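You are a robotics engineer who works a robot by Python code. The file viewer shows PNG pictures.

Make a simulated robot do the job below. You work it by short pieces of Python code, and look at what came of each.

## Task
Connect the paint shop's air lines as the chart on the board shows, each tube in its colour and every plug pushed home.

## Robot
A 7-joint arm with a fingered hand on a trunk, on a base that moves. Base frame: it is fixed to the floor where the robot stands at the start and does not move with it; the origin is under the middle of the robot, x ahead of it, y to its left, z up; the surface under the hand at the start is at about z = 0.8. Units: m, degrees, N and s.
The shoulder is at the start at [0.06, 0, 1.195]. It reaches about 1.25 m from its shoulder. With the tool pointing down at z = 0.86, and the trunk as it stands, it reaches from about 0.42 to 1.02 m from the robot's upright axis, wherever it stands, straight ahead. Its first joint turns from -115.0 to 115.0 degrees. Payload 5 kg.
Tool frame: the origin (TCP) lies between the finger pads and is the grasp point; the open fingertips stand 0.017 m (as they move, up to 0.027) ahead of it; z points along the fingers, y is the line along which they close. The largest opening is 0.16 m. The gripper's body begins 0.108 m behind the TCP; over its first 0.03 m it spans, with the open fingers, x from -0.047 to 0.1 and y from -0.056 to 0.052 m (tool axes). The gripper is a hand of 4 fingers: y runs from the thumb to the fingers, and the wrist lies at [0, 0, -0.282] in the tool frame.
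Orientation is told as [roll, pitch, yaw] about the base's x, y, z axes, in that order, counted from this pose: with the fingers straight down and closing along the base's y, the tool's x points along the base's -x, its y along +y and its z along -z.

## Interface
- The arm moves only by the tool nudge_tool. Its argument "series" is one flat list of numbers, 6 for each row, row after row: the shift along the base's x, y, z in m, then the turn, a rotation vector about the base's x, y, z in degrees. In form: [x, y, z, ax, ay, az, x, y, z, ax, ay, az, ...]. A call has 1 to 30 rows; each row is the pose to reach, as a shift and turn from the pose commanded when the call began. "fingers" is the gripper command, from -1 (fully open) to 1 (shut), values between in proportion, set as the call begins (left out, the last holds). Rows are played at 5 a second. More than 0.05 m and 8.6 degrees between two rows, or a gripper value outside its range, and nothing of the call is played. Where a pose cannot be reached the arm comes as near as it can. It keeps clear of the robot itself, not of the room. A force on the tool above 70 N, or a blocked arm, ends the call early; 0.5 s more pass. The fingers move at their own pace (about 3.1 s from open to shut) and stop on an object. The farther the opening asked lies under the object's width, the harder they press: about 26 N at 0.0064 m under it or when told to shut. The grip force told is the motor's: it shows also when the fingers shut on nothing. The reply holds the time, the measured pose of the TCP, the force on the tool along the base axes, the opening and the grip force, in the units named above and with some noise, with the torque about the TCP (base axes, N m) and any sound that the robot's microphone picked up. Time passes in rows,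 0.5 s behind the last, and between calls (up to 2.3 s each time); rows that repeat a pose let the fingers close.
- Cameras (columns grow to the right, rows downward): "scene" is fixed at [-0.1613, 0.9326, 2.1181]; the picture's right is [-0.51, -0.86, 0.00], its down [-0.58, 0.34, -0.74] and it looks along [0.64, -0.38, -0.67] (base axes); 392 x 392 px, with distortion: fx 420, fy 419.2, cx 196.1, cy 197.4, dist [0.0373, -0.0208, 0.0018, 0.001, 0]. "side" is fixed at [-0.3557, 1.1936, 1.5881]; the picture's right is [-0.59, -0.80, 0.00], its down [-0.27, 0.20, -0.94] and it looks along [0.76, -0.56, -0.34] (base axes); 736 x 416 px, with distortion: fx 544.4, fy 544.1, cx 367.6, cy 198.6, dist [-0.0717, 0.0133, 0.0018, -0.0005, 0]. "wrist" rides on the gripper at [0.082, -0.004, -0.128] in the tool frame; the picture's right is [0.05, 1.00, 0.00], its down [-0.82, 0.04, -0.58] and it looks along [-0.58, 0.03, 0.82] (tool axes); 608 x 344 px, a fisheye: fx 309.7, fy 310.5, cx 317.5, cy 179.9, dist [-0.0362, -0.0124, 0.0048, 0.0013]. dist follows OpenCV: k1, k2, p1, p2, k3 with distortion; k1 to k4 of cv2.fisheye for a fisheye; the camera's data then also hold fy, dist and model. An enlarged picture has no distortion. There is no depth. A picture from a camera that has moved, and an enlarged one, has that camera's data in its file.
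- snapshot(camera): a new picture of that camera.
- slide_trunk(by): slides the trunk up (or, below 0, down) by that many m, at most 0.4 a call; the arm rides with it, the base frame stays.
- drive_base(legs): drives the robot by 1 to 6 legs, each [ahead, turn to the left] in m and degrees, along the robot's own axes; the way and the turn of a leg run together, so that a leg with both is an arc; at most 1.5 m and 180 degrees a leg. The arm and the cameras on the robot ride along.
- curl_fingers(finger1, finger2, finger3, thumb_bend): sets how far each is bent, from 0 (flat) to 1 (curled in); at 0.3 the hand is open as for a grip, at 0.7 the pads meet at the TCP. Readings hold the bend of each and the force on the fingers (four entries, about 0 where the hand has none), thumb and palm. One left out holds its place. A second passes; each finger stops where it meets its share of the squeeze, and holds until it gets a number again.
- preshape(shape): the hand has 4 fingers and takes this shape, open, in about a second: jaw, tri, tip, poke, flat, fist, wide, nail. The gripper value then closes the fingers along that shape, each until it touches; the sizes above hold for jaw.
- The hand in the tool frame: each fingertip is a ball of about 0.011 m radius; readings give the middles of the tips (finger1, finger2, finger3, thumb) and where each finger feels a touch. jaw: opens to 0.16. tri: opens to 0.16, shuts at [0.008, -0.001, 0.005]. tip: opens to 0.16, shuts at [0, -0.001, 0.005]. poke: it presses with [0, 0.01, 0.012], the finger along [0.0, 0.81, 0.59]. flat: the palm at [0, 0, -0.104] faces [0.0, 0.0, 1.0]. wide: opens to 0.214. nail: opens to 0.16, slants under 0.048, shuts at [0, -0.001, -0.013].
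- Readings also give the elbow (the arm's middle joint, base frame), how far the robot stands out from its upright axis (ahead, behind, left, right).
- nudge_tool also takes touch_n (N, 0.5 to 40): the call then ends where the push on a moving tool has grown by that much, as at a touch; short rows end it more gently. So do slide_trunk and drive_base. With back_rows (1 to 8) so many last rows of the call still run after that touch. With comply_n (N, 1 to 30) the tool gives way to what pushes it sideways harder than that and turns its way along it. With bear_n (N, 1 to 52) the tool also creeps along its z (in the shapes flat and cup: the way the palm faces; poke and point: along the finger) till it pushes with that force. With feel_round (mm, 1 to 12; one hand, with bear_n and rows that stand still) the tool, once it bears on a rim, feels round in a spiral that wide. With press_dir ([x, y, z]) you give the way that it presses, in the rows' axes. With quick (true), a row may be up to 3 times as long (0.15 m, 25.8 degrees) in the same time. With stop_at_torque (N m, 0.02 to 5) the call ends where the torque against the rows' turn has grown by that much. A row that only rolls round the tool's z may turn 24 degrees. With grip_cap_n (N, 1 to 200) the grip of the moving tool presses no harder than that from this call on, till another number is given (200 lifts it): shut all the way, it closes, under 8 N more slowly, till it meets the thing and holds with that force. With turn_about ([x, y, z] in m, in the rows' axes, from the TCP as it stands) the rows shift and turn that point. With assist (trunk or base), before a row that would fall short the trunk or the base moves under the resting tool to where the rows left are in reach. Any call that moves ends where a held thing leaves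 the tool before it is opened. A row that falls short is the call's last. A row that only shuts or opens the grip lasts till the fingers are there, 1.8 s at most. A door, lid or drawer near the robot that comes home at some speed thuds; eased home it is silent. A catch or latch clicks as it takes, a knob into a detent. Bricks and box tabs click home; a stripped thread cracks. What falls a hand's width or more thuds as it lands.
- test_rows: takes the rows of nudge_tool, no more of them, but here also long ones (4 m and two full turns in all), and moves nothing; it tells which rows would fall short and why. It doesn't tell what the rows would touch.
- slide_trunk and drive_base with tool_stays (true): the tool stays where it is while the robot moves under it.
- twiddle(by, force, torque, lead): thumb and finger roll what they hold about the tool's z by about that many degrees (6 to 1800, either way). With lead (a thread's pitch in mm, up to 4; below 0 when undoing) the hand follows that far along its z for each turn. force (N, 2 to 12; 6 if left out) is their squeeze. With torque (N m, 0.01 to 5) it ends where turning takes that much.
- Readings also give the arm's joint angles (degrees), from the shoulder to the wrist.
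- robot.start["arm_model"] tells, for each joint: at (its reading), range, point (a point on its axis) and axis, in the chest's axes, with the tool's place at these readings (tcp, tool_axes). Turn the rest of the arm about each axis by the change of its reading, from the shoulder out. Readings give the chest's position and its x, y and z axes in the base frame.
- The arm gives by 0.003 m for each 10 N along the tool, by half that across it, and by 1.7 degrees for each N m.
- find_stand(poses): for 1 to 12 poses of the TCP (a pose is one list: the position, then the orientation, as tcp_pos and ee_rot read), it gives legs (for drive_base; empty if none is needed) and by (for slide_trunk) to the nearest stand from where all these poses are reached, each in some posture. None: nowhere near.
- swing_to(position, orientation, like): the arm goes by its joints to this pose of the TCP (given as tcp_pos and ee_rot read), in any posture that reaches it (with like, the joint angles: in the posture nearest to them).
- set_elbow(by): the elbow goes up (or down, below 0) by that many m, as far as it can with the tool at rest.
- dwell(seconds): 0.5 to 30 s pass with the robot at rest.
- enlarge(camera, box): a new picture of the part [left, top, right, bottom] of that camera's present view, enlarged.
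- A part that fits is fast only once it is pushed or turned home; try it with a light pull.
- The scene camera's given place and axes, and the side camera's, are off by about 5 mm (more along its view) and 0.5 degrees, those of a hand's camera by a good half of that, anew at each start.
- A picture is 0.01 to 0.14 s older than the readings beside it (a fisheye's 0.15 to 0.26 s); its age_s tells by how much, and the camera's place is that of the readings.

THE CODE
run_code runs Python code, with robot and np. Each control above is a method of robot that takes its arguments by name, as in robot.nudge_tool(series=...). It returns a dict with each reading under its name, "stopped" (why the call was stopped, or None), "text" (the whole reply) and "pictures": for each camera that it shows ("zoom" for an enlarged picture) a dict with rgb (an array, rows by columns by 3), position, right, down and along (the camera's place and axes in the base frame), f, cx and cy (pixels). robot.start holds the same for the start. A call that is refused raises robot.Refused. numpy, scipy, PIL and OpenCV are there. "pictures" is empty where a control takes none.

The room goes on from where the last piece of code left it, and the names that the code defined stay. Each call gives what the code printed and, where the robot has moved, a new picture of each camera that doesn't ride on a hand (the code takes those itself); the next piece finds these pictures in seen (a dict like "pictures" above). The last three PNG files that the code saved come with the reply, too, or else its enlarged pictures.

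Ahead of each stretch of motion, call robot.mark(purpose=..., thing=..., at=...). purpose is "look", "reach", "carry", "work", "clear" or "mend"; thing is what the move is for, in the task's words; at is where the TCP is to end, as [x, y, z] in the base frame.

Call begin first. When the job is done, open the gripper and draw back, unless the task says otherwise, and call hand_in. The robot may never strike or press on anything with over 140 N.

Request:
begin()

```text
The code runs in /workdir/runs/start0.
clock: 0.0
tcp_pos: [0.638, 0.0193, 1.3541]
ee_rot: [0.1, 0.0, 0.0]
force: [0.3, 0.6, -0.4]
moment: [0.0, 0.03, 0.01]
opening: 0.1601
finger_force: 0.1
shape: jaw
bend: [0.3, 0.3, 0.3, 0.3]
finger forces: [0.0, 0.0, 0.0, 0.1, 0.1, 0.0]
fingertips: [[0.0299, 0.0897, 0.0069], [-0.0002, 0.0899, 0.007], [-0.0297, 0.0893, 0.007], [-0.0002, -0.0915, 0.0044]]
joint angles: [5.2, 8.7, 8.2, 92.4, -1.2, 78.9, -86.9]
elbow: [0.1775, -0.0054, 1.6829]
trunk travel left (down, up): [-0.55, 0.44]
robot x, y, heading: [-0.0031, 0.0023, 0.1]
stands out: [0.689, 0.31, 0.35, 0.35]
chest position: [0.0001, 0.0003, 1.1956]
chest axes: [[1.0, 0.0, -0.0001], [0.0, 1.0, -0.0001], [0.0001, 0.0001, 1.0]]
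at 0 s; pictures: scene, side
```

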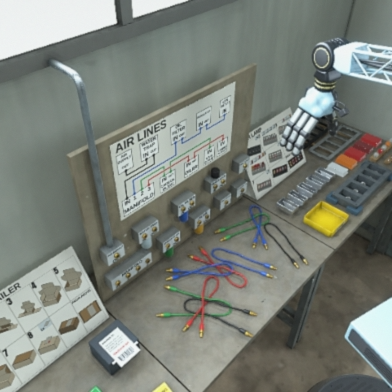

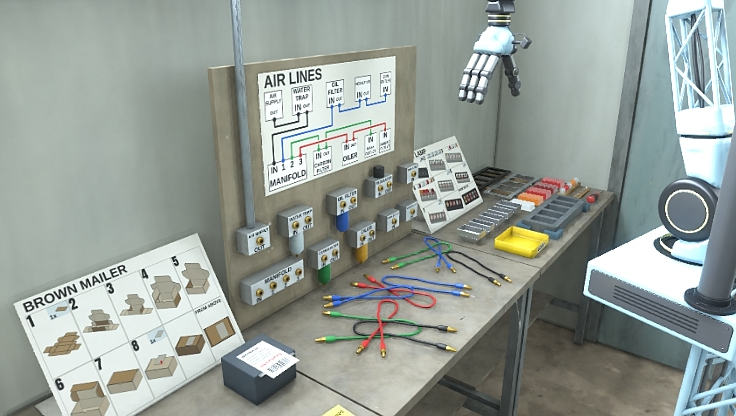

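```python
from PIL import Image
import cv2, json
def save(p,name,scale=1):
    im=Image.fromarray(p['rgb'])
    if scale!=1: im=im.resize((int(im.width*scale),int(im.height*scale)),Image.LANCZOS)
    im.save(name)
print(robot.start.keys())
print(robot.start['arm_model'])
r=robot.enlarge(camera='side',box=[250,50,410,200]); z1=r['pictures']['zoom']; save(z1,'a.png'); print(r['text']); print({k:v for k,v in z1.items() if k!='rgb'}, z1['rgb'].shape)
r=robot.enlarge(camera='side',box=[230,150,430,310]); z2=r['pictures']['zoom']; save(z2,'b.png')
r=robot.enlarge(camera='side',box=[300,220,530,370]); z3=r['pictures']['zoom']; save(z3,'c.png')
```

```text
dict_keys(['stopped', 'text', 'clock', 'tcp_pos', 'ee_rot', 'force', 'moment', 'opening', 'finger_force', 'shape', 'bend', 'finger forces', 'fingertips', 'joint angles', 'elbow', 'trunk travel left (down, up)', 'robot x, y, heading', 'stands out', 'chest position', 'chest axes', 'pictures', 'arm_model'])
{'at': [5.23, 8.72, 8.17, 92.42, -1.19, 78.93, -86.94], 'range': [[-112.0, 112.0], [-18.0, 155.0], [-147.0, 147.0], [2.0, 147.0], [-164.0, 164.0], [-115.0, 115.0], [-172.0, 172.0]], 'point': [[0.0599, -0.0001, -0.0999], [0.0599, -0.0001, 0.0001], [0.0825, -0.0022, 0.1481], [0.1779, -0.0048, 0.487], [0.3308, 0.0025, 0.5011], [0.6379, 0.019, 0.4411], [0.6379, 0.0191, 0.3711]], 'axis': [[0.0001, 0.0001, -1.0], [0.0912, 0.9958, 0.0001], [0.1509, -0.0139, 0.9884], [-0.0496, 0.9985, 0.0216], [0.98, 0.0528, -0.1917], [-0.0536, 0.9986, 0.0012], [0.0003, 0.0012, -1.0]], 'slides': [False, False, False, False, False, False, False], 'tcp': [0.6379, 0.0194, 0.1593], 'tool_axes': [[-1.0, -0.0002, -0.0003], [-0.0002, 1.0, 0.0012], [0.0003, 0.0012, -1.0]]}
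2.74 times; it has an f, cx and cy of its own
{'position': array([-0.3557,  1.1936,  1.5881]), 'right': array([-0.5945, -0.8041,  0.    ]), 'down': array([-0.2741,  0.2026, -0.9401]), 'along': array([ 0.756 , -0.5589, -0.3408]), 'f': 1493.7, 'cx': 472.1, 'cy': 412.1, 'age_s': 0.117} (416, 736, 3)
at 0 s; pictures: a.png, b.png, c.png
```

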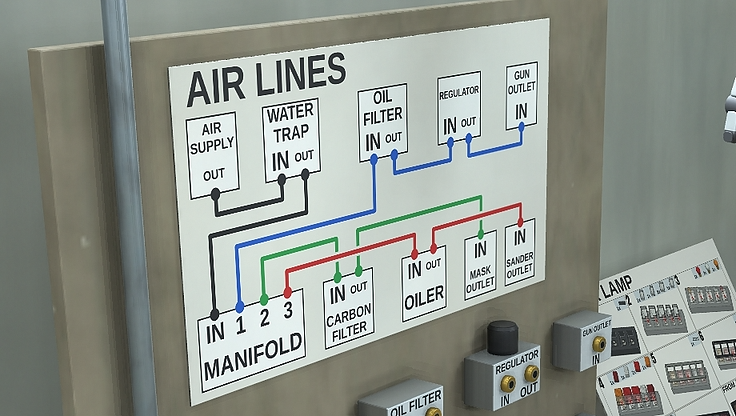

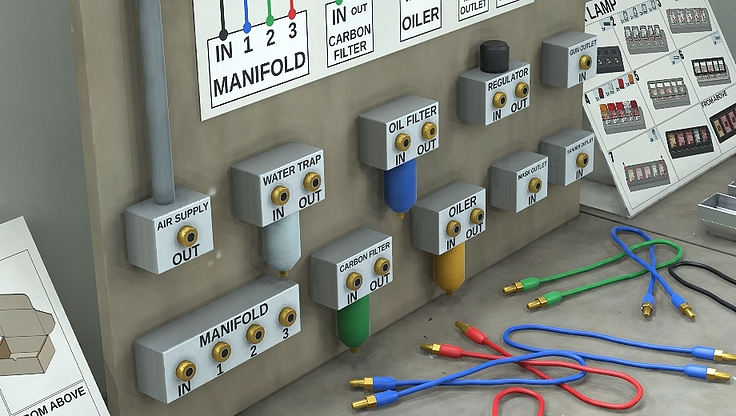

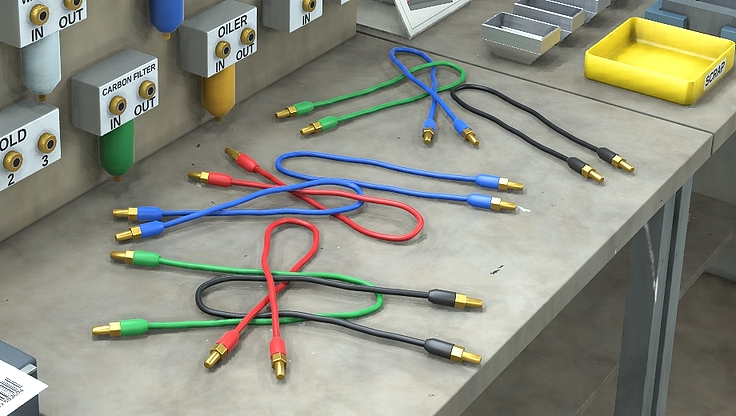

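```python
r=robot.snapshot(camera='wrist'); w0=r['pictures']['wrist']; save(w0,'a.png',2); print({k:v for k,v in w0.items() if k!='rgb'})
r=robot.enlarge(camera='scene',box=[150,195,315,350]); s1=r['pictures']['zoom']; save(s1,'b.png',2); print({k:v for k,v in s1.items() if k!='rgb'}, s1['rgb'].shape)
r=robot.enlarge(camera='scene',box=[95,145,260,300]); s2=r['pictures']['zoom']; save(s2,'c.png',2)
print({k:v for k,v in robot.start['pictures']['scene'].items() if k!='rgb'})
```

```text
{'position': array([0.5568, 0.0166, 1.4796]), 'right': array([-0.0512,  0.9987,  0.0013]), 'down': array([0.8148, 0.041 , 0.5784]), 'along': array([ 0.5776,  0.0306, -0.8158]), 'f': 309.7, 'cx': 317.5, 'cy': 179.9, 'fy': 310.5, 'dist': array([-0.0362, -0.0124,  0.0048,  0.0013]), 'model': 'fisheye', 'age_s': 0.19}
{'position': array([-0.1613,  0.9326,  2.1181]), 'right': array([-0.5087, -0.861 ,  0.    ]), 'down': array([-0.5758,  0.3402, -0.7434]), 'along': array([ 0.6401, -0.3782, -0.6688]), 'f': 1000.6, 'cx': 109.6, 'cy': 17.9, 'age_s': 0.073} (392, 392, 3)
{'position': array([-0.1613,  0.9326,  2.1181]), 'right': array([-0.5087, -0.861 ,  0.    ]), 'down': array([-0.5758,  0.3402, -0.7434]), 'along': array([ 0.6401, -0.3782, -0.6688]), 'f': 420.0, 'cx': 196.1, 'cy': 197.4, 'fy': 419.2, 'dist': array([ 0.0373, -0.0208,  0.0018,  0.001 ,  0.    ]), 'model': 'radial', 'age_s': 0.073}
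at 0 s; pictures: a.png, b.png, c.png
```

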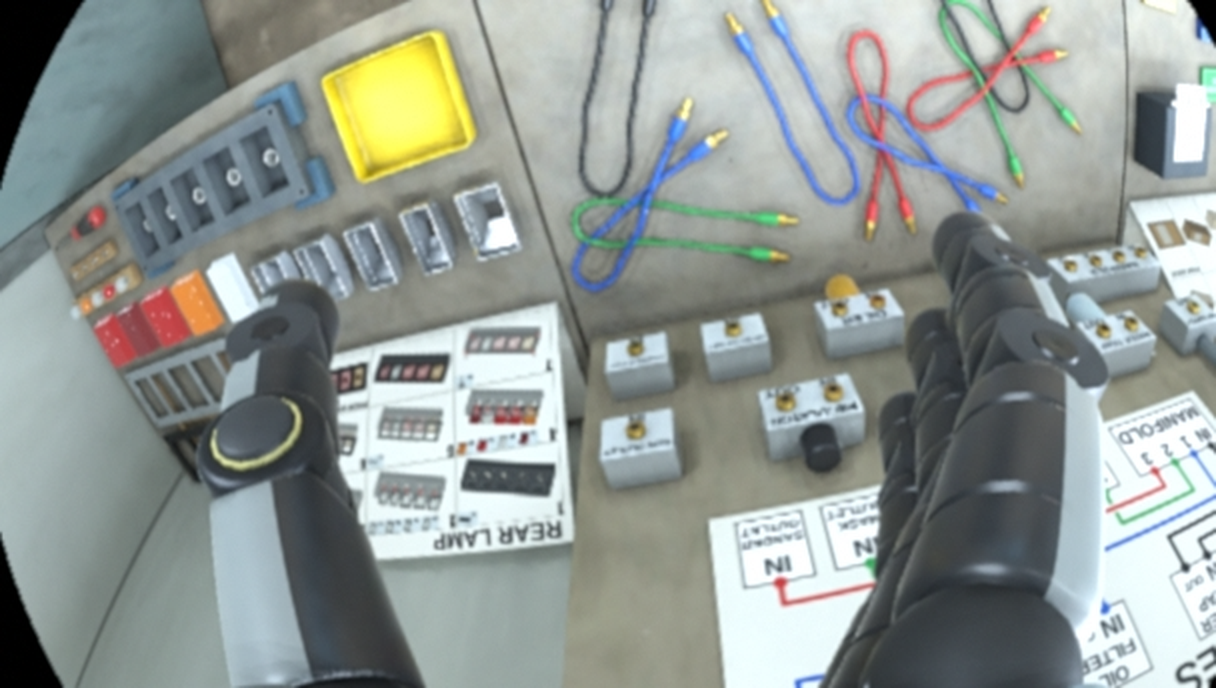

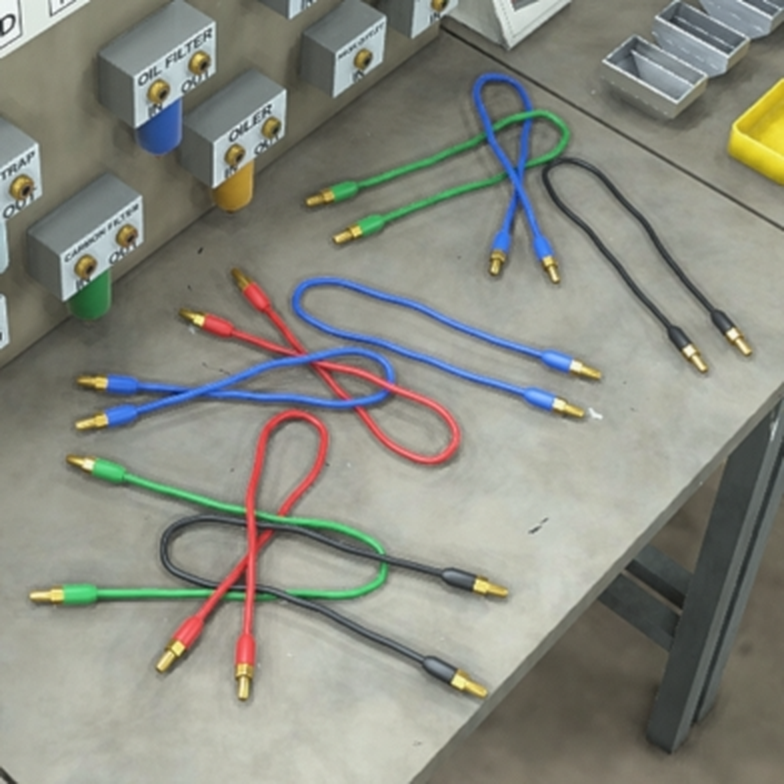

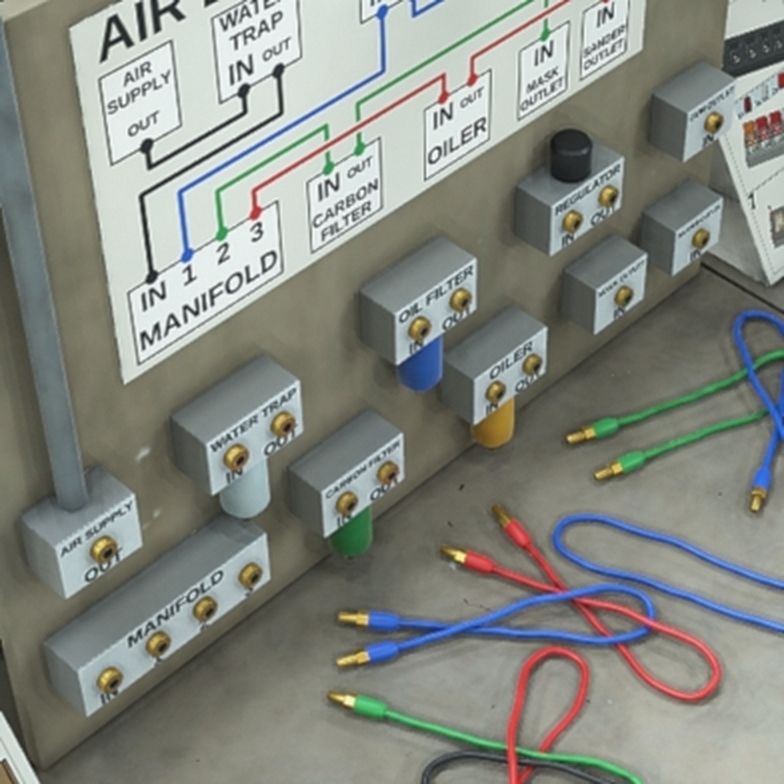

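```python
def ray(p,uv):
    u,v=uv
    f=p['f']; fy=p.get('fy',f)
    if p.get('model')=='fisheye':
        K=np.array([[f,0,p['cx']],[0,fy,p['cy']],[0,0,1]])
        x,y=cv2.fisheye.undistortPoints(np.array([[[u,v]]],float),K,np.array(p['dist'],float))[0,0]
    elif 'dist' in p:
        K=np.array([[f,0,p['cx']],[0,fy,p['cy']],[0,0,1]])
        x,y=cv2.undistortPoints(np.array([[[u,v]]],float),K,np.array(p['dist'],float))[0,0]
    else:
        x=(u-p['cx'])/f; y=(v-p['cy'])/fy
    d=x*np.array(p['right'])+y*np.array(p['down'])+np.array(p['along'])
    return np.array(p['position'],float), d/np.linalg.norm(d)
def proj(p,X):
    X=np.atleast_2d(np.array(X,float))-np.array(p['position'])
    c=np.stack([X@np.array(p['right']),X@np.array(p['down']),X@np.array(p['along'])],1)
    f=p['f']; fy=p.get('fy',f)
    K=np.array([[f,0,p['cx']],[0,fy,p['cy']],[0,0,1]])
    if p.get('model')=='fisheye':
        uv=cv2.fisheye.projectPoints(c.reshape(-1,1,3),np.zeros(3),np.zeros(3),K,np.array(p['dist'],float))[0].reshape(-1,2)
    elif 'dist' in p:
        uv=cv2.projectPoints(c.reshape(-1,1,3),np.zeros(3),np.zeros(3),K,np.array(p['dist'],float))[0].reshape(-1,2)
    else:
        uv=np.stack([c[:,0]/c[:,2]*f+p['cx'],c[:,1]/c[:,2]*fy+p['cy']],1)
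    return uv if len(uv)>1 else uv[0]
def tri(rays):
    A=np.zeros((3,3));b=np.zeros(3)
    for o,d in rays:
        M=np.eye(3)-np.outer(d,d);A+=M;b+=M@o
    X=np.linalg.solve(A,b)
    return X,[float(np.linalg.norm(np.cross(X-o,d))) for o,d in rays]
def onplane(p,uv,z,ax=2):
    o,d=ray(p,uv); return o+d*(z-o[ax])/d[ax]
def zoom(cam,box):
    return robot.enlarge(camera=cam,box=[float(b) for b in box])['pictures']['zoom']
zs1=zoom('side',[235,220,358,310]); save(zs1,'a.png',2)
zs2=zoom('side',[315,160,438,260]); save(zs2,'b.png',2)
zw1=zoom('wrist',[290,120,460,250]); save(zw1,'c.png',2); print({k:v for k,v in zw1.items() if k!='rgb'}, zw1['rgb'].shape)
```

```text
{'position': array([0.5568, 0.0166, 1.4796]), 'right': array([-0.0512,  0.9987,  0.0013]), 'down': array([0.8148, 0.041 , 0.5784]), 'along': array([ 0.5776,  0.0306, -0.8158]), 'f': 1009.5, 'cx': 91.4, 'cy': 284.6, 'age_s': 0.19} (608, 608, 3)
at 0 s; pictures: a.png, b.png, c.png
```

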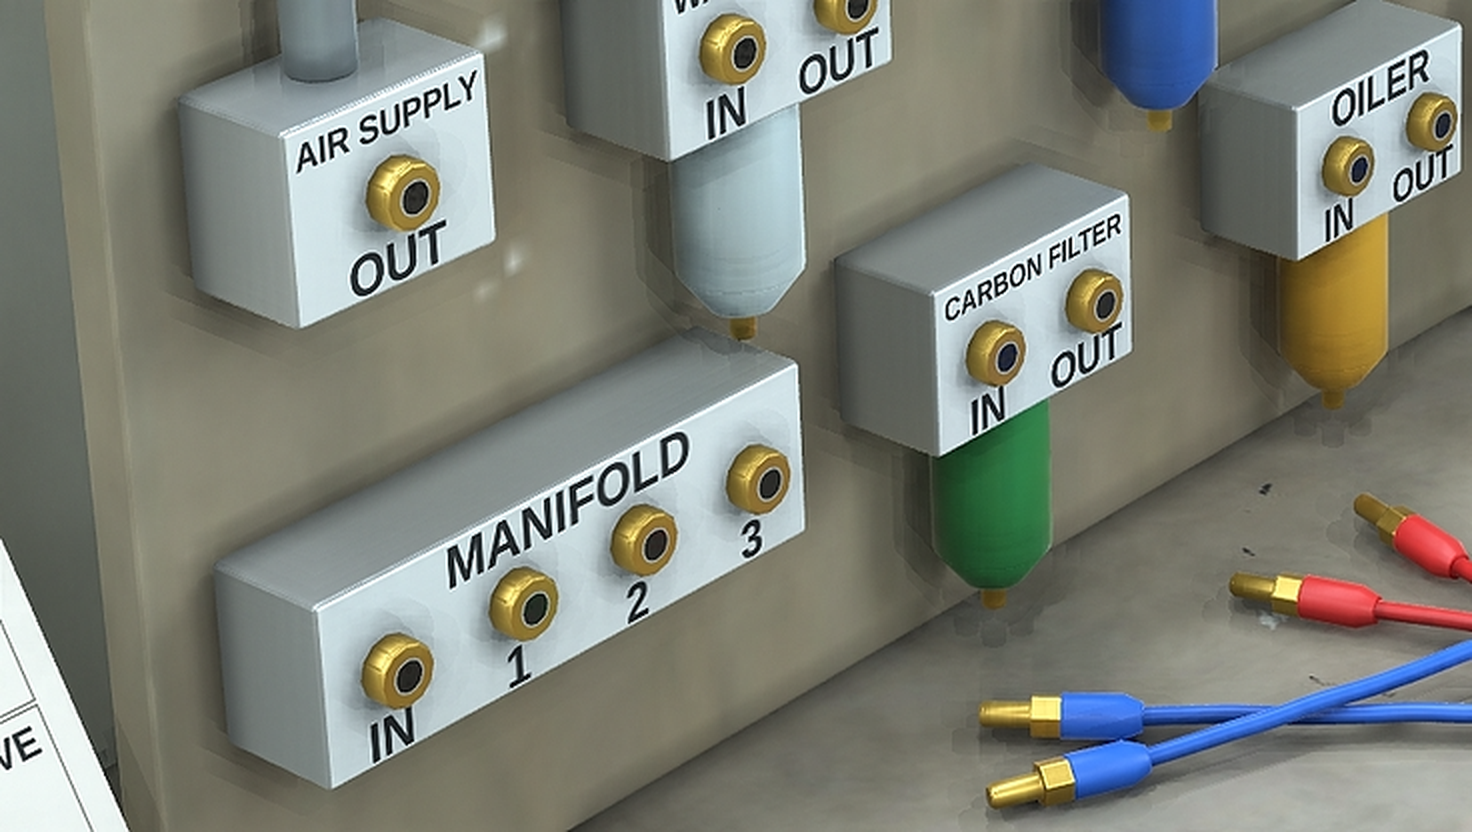

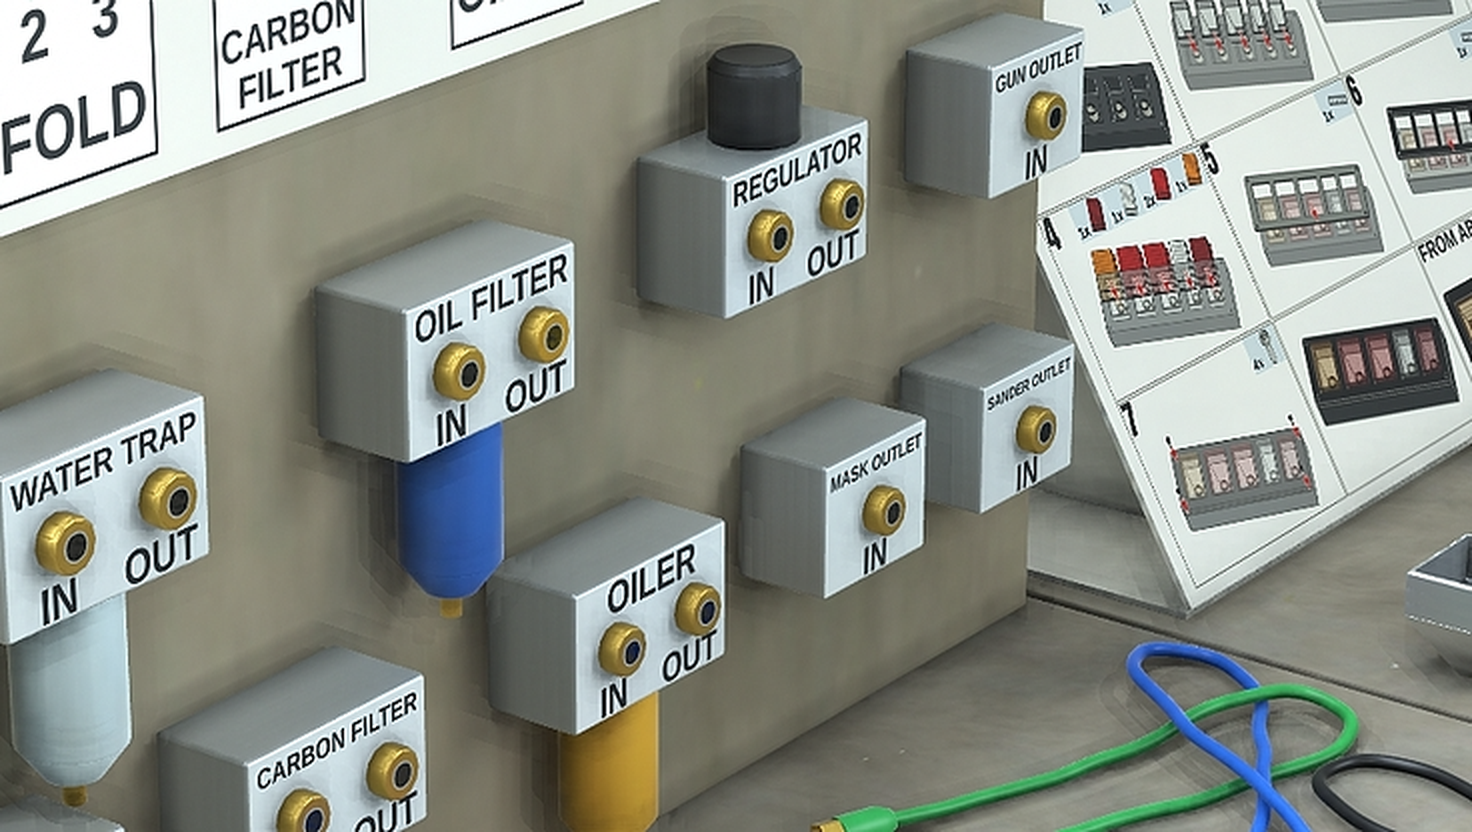

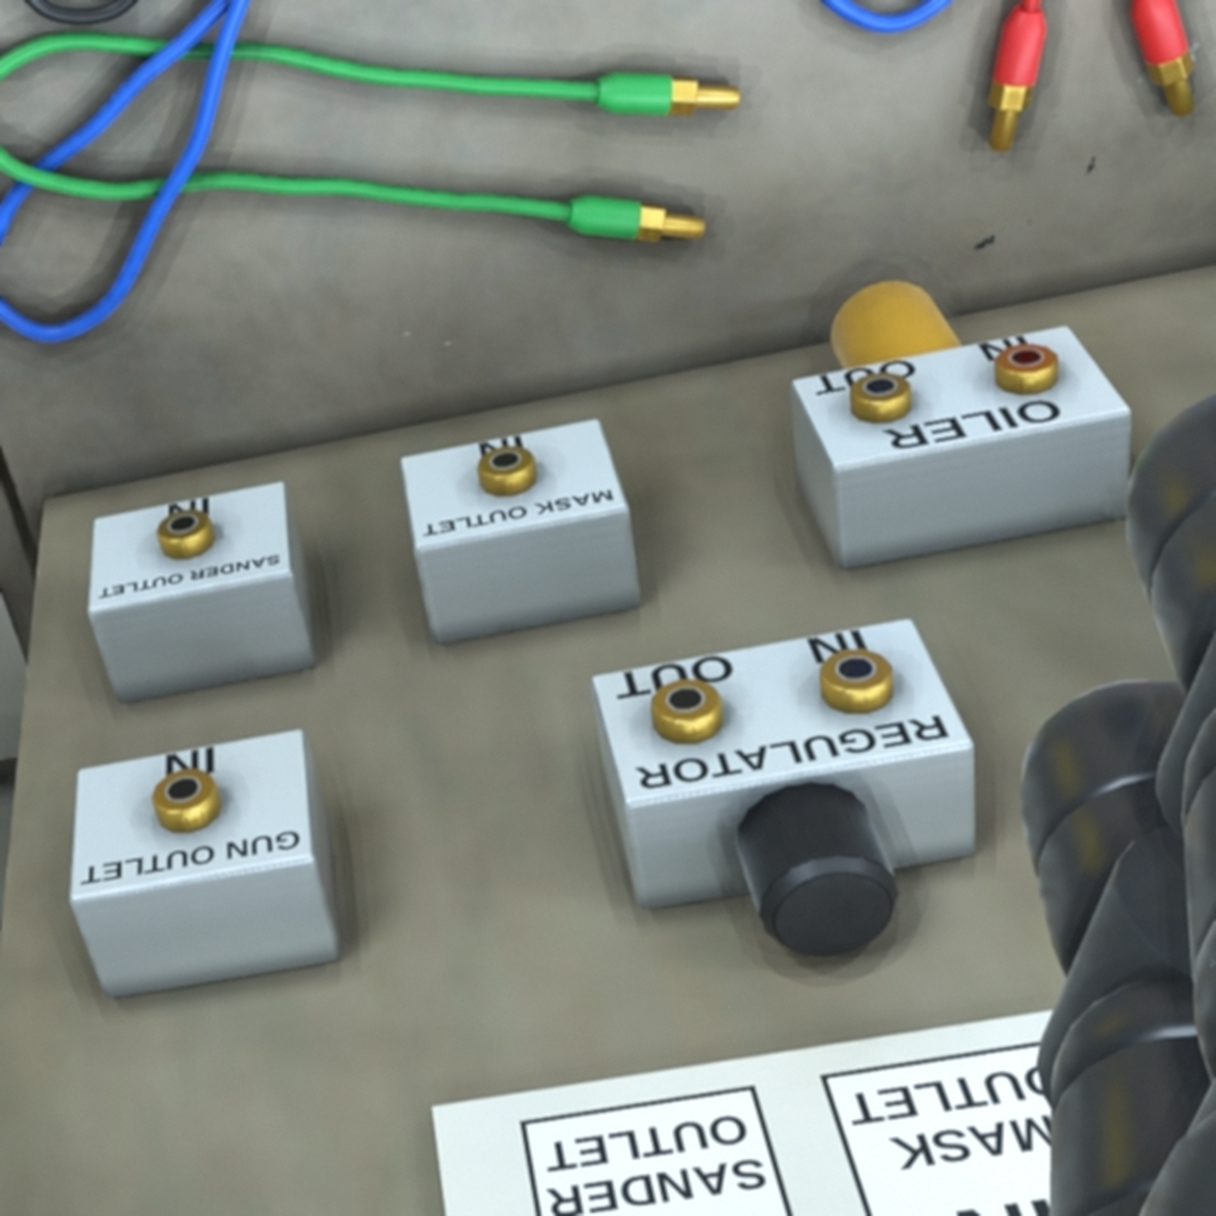

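```python
zw2=zoom('wrist',[490,90,608,210]); save(zw2,'a.png',2)
zc1=zoom('scene',[98,210,183,300]); save(zc1,'b.png',3)
zc2=zoom('scene',[166,150,256,245]); save(zc2,'c.png',3)
for z in (zw2,zc1,zc2): print({k:v for k,v in z.items() if k!='rgb'})
```

```text
{'position': array([0.5568, 0.0166, 1.4796]), 'right': array([-0.0512,  0.9987,  0.0013]), 'down': array([0.8148, 0.041 , 0.5784]), 'along': array([ 0.5776,  0.0306, -0.8158]), 'f': 641.6, 'cx': -407.8, 'cy': 410.9, 'age_s': 0.19}
{'position': array([-0.1613,  0.9326,  2.1181]), 'right': array([-0.5087, -0.861 ,  0.    ]), 'down': array([-0.5758,  0.3402, -0.7434]), 'along': array([ 0.6401, -0.3782, -0.6688]), 'f': 1832.0, 'cx': 438.2, 'cy': -55.0, 'age_s': 0.073}
{'position': array([-0.1613,  0.9326,  2.1181]), 'right': array([-0.5087, -0.861 ,  0.    ]), 'down': array([-0.5758,  0.3402, -0.7434]), 'along': array([ 0.6401, -0.3782, -0.6688]), 'f': 1730.3, 'cx': 134.6, 'cy': 195.7, 'age_s': 0.073}
at 0 s; pictures: a.png, b.png, c.png
```

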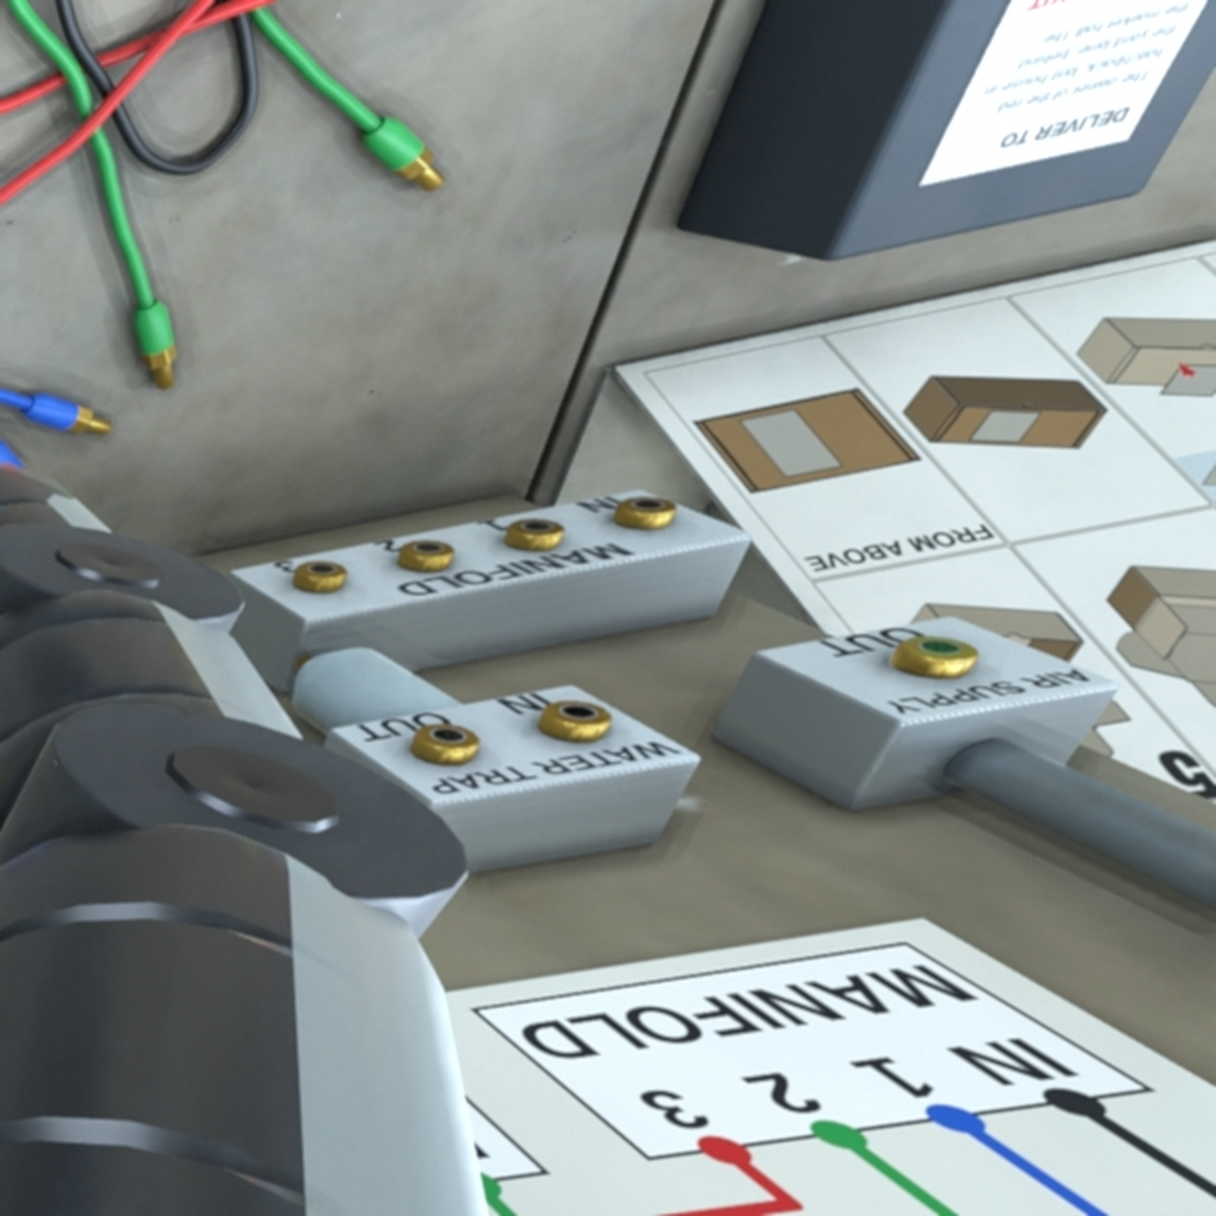

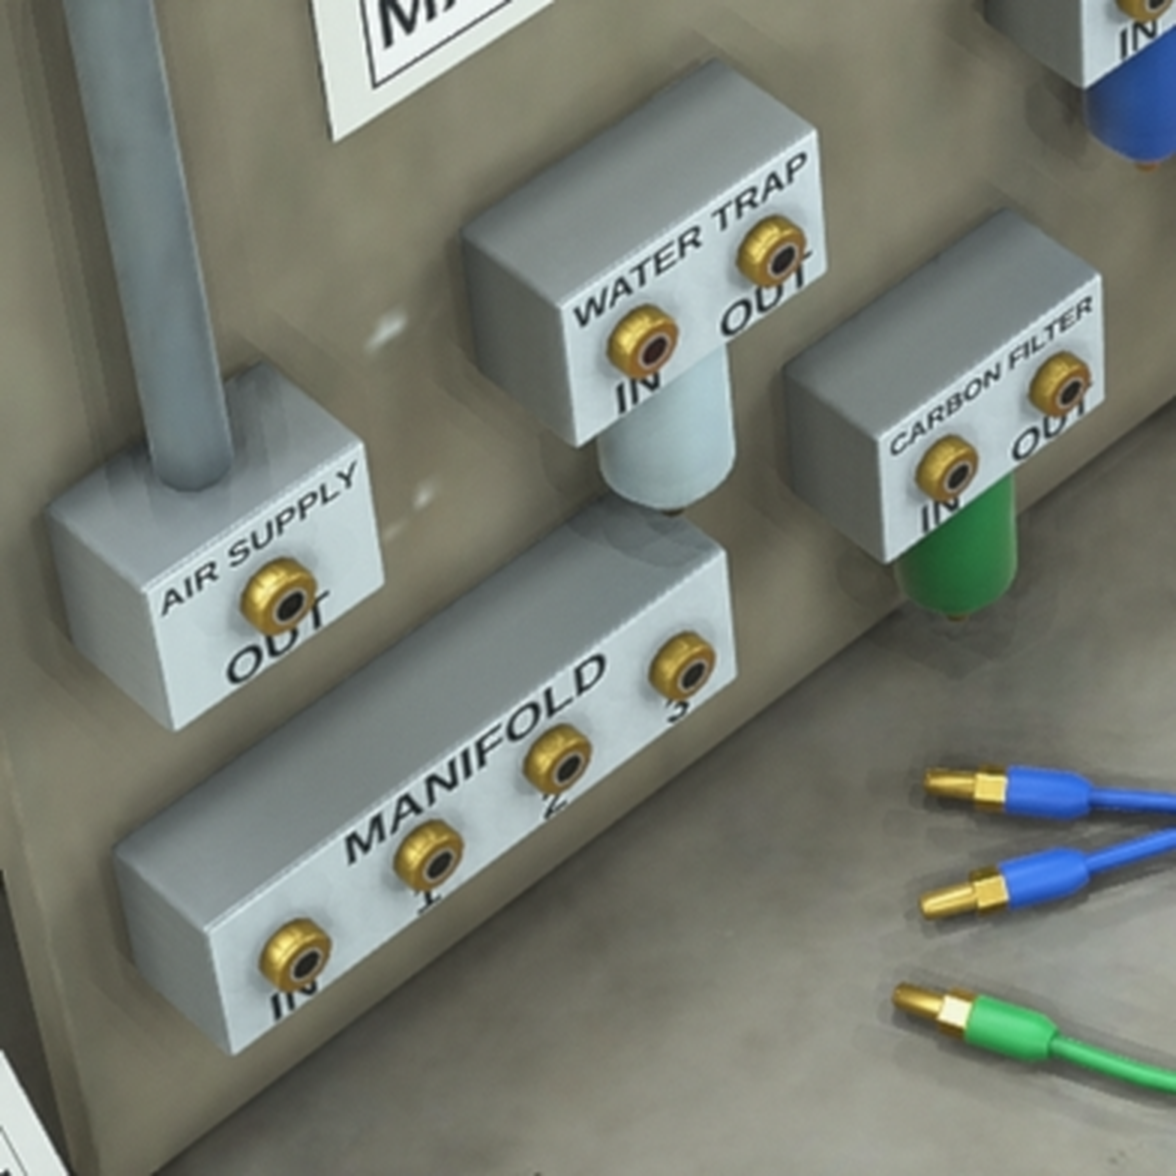

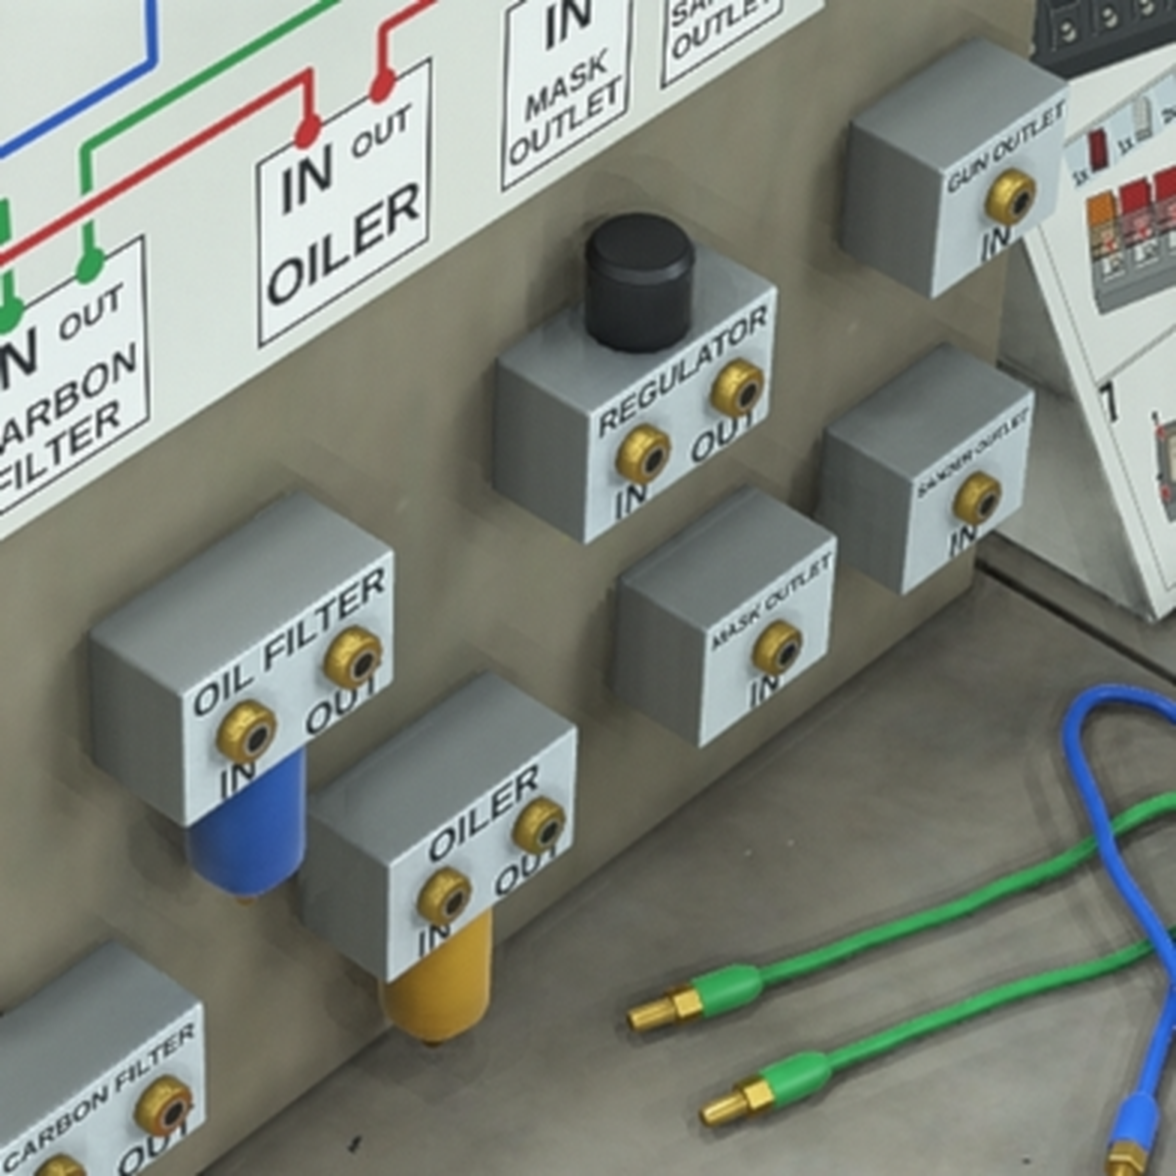

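```python
def px(X,s): return (np.array(X,float)+0.5)/s-0.5
obs=[] # (camkey, pic, name, uv)
def add(cam,p,s,d):
    for k,v in d.items(): obs.append((cam,p,k,px(v,s)))
add('side',zs1,2,dict(AS=(415,197),M0=(408,676),M1=(535,609),M2=(656,543),M3=(769,481),WI=(744,52),CI=(1007,356),CO=(1105,303),OI=(1359,169),OO=(1443,124)))
add('side',zs2,2,dict(WI=(76,545),WO=(179,501),FI=(469,374),FO=(554,337),RI=(780,238),RO=(852,206),GU=(1055,117),SA=(1045,431),MA=(893,512),OI=(631,651),OO=(707,611),CO=(402,774)))
add('wrist',zw1,2,dict(SA=(183,523),MA=(505,459),OO=(880,386),OI=(1026,357),GU=(183,790),RO=(685,698),RI=(856,668)))
add('wrist',zw2,2,dict(M3=(322,569),M2=(428,548),M1=(537,527),M0=(648,505),WO=(448,735),WI=(578,711),AS=(938,647)))
add('scene',zc1,3,dict(AS=(290,605),M0=(306,964),M1=(439,865),M2=(568,768),M3=(692,674),WI=(654,350),WO=(783,260),CI=(957,475),CO=(1070,392)))
add('scene',zc2,3,dict(FI=(257,739),FO=(363,664),RI=(653,460),RO=(747,394),GU=(1020,202),SA=(986,504),MA=(787,654),OI=(454,902),OO=(547,833),CO=(173,1112)))
np.set_printoptions(precision=4,suppress=True,linewidth=160)
PN=['AS','WI','WO','FI','FO','RI','RO','GU','M0','M1','M2','M3','CI','CO','OI','OO','MA','SA']
for n in PN:
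    X,e=tri([ray(p,uv) for c,p,k,uv in obs if k==n]); print(n,X,np.round(e,4))
zs3=zoom('side',[305,290,465,365]); save(zs3,'a.png',2)
zs4=zoom('side',[315,255,480,320]); save(zs4,'b.png',2)
zs5=zoom('side',[375,225,520,295]); save(zs5,'c.png',2)
```

```text
AS [0.7492 0.694  1.0461] [0.0034 0.0017 0.0033]
WI [0.7827 0.5764 1.0472] [0.0025 0.0028 0.0026 0.0049]
WO [0.7958 0.5325 1.0457] [0.0039 0.0019 0.0043]
FI [0.8196 0.4045 1.0568] [0.0005 0.0005]
FO [0.8317 0.3611 1.0569] [0.0005 0.0005]
RI [0.8867 0.2205 1.0442] [0.0047 0.0027 0.0064]
RO [0.8995 0.176  1.0441] [0.0049 0.0029 0.0068]
GU [0.939  0.0395 1.044 ] [0.005  0.0038 0.0079]
M0 [0.7456 0.7082 0.9108] [0.0037 0.0019 0.0039]
M1 [0.7585 0.664  0.9105] [0.0039 0.0019 0.0042]
M2 [0.7712 0.6194 0.9106] [0.0042 0.0021 0.0045]
M3 [0.7842 0.5754 0.9106] [0.0044 0.0022 0.0047]
CI [0.7968 0.4856 0.9241] [0.0006 0.0006]
CO [0.8085 0.4425 0.9246] [0.0003 0.0003 0.0003 0.0004]
OI [0.8615 0.3074 0.9112] [0.003  0.0034 0.0032 0.0072]
OO [0.8741 0.2634 0.9111] [0.0034 0.0034 0.0035 0.0081]
MA [0.9087 0.1456 0.9085] [0.0055 0.0032 0.0074]
SA [0.9392 0.04   0.9085] [0.0055 0.0037 0.0082]
at 0 s; pictures: a.png, b.png, c.png
```

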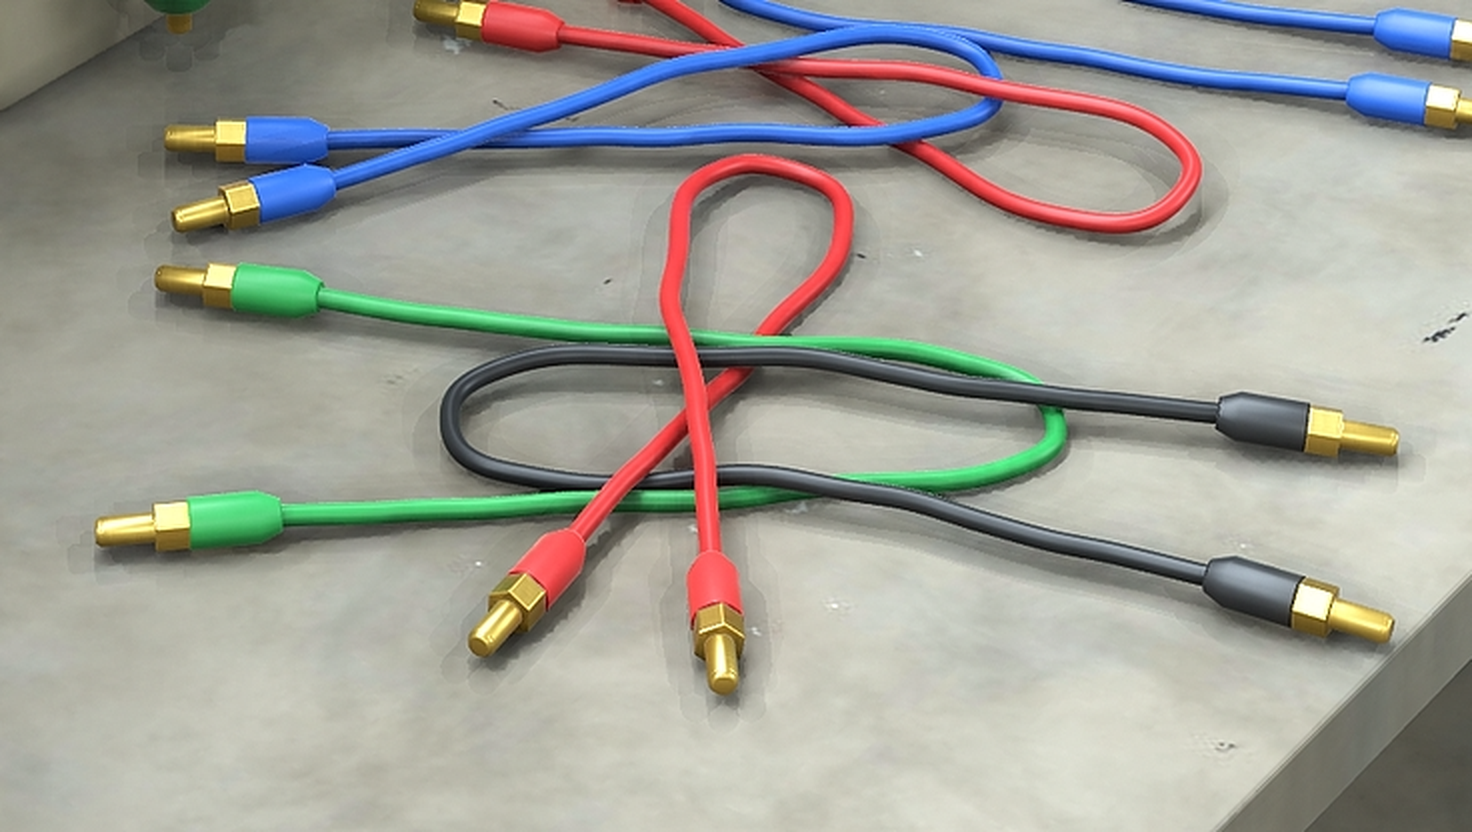

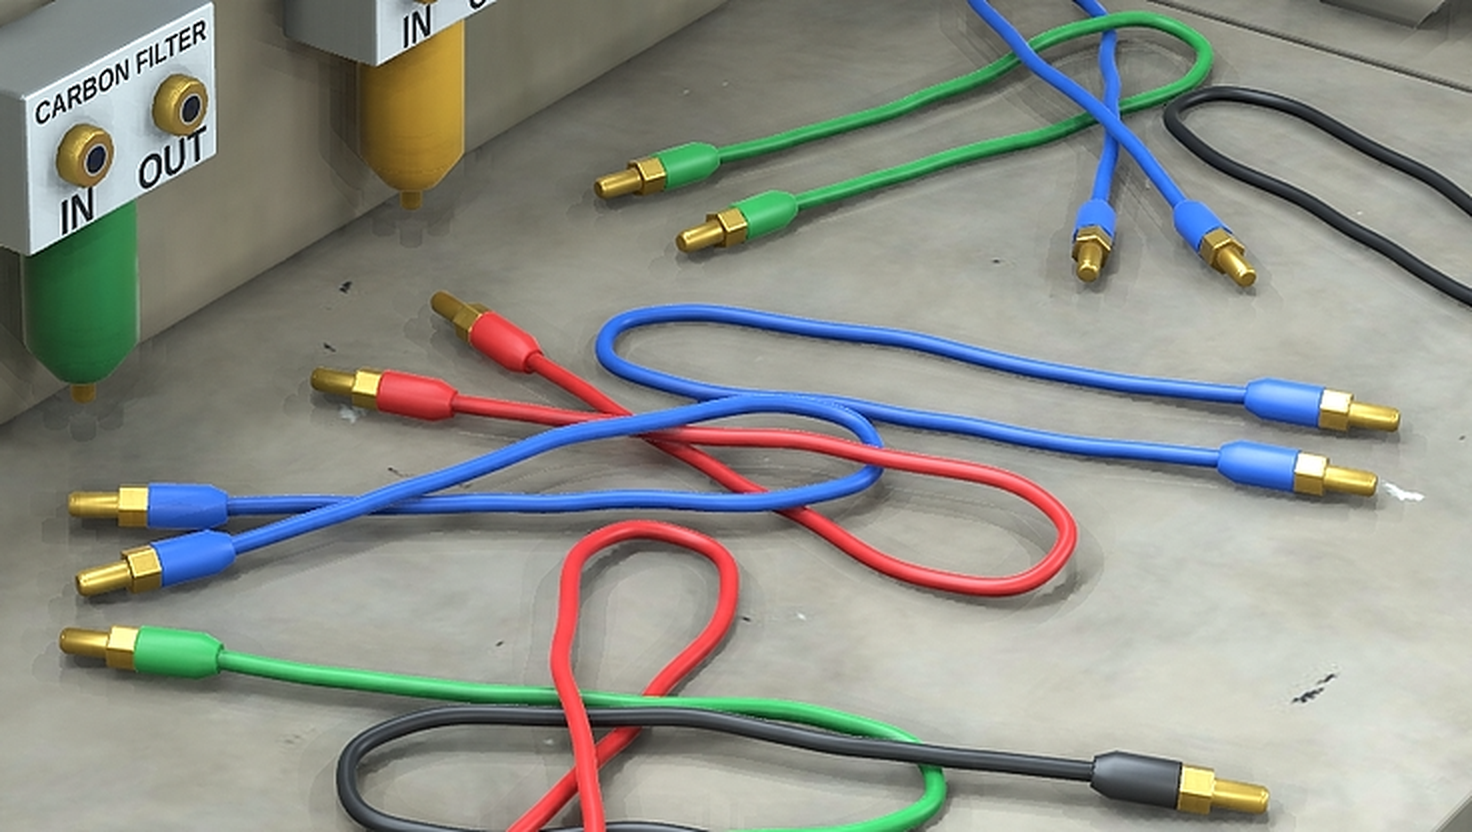

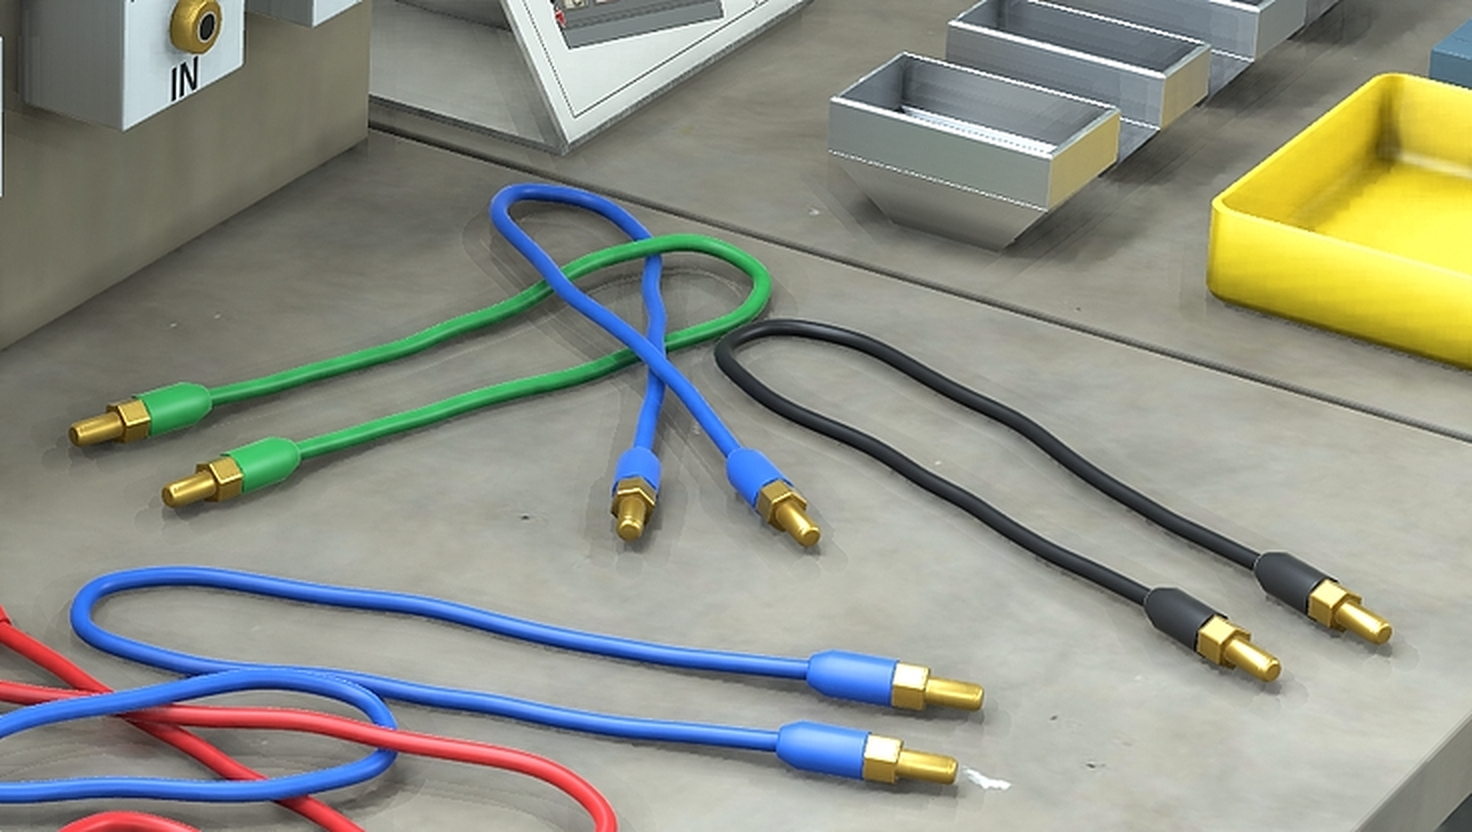

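```python
zc3=zoom('scene',[150,270,260,345]); save(zc3,'a.png',3)
zc4=zoom('scene',[205,205,315,290]); save(zc4,'b.png',3)
zw3=zoom('wrist',[325,0,545,140]); save(zw3,'c.png',2)
for z in (zc3,zc4,zw3): print({k:v for k,v in z.items() if k!='rgb'},z['rgb'].shape)
```

```text
{'position': array([-0.1613,  0.9326,  2.1181]), 'right': array([-0.5087, -0.861 ,  0.    ]), 'down': array([-0.5758,  0.3402, -0.7434]), 'along': array([ 0.6401, -0.3782, -0.6688]), 'f': 1500.9, 'cx': 164.3, 'cy': -196.3, 'age_s': 0.073} (392, 392, 3)
{'position': array([-0.1613,  0.9326,  2.1181]), 'right': array([-0.5087, -0.861 ,  0.    ]), 'down': array([-0.5758,  0.3402, -0.7434]), 'along': array([ 0.6401, -0.3782, -0.6688]), 'f': 1502.0, 'cx': -31.7, 'cy': 17.0, 'age_s': 0.073} (392, 392, 3)
{'position': array([0.5568, 0.0166, 1.4796]), 'right': array([-0.0512,  0.9987,  0.0013]), 'down': array([0.8148, 0.041 , 0.5784]), 'along': array([ 0.5776,  0.0306, -0.8158]), 'f': 536.4, 'cx': -13.4, 'cy': 583.4, 'age_s': 0.19} (608, 608, 3)
at 0 s; pictures: a.png, b.png, c.png
```

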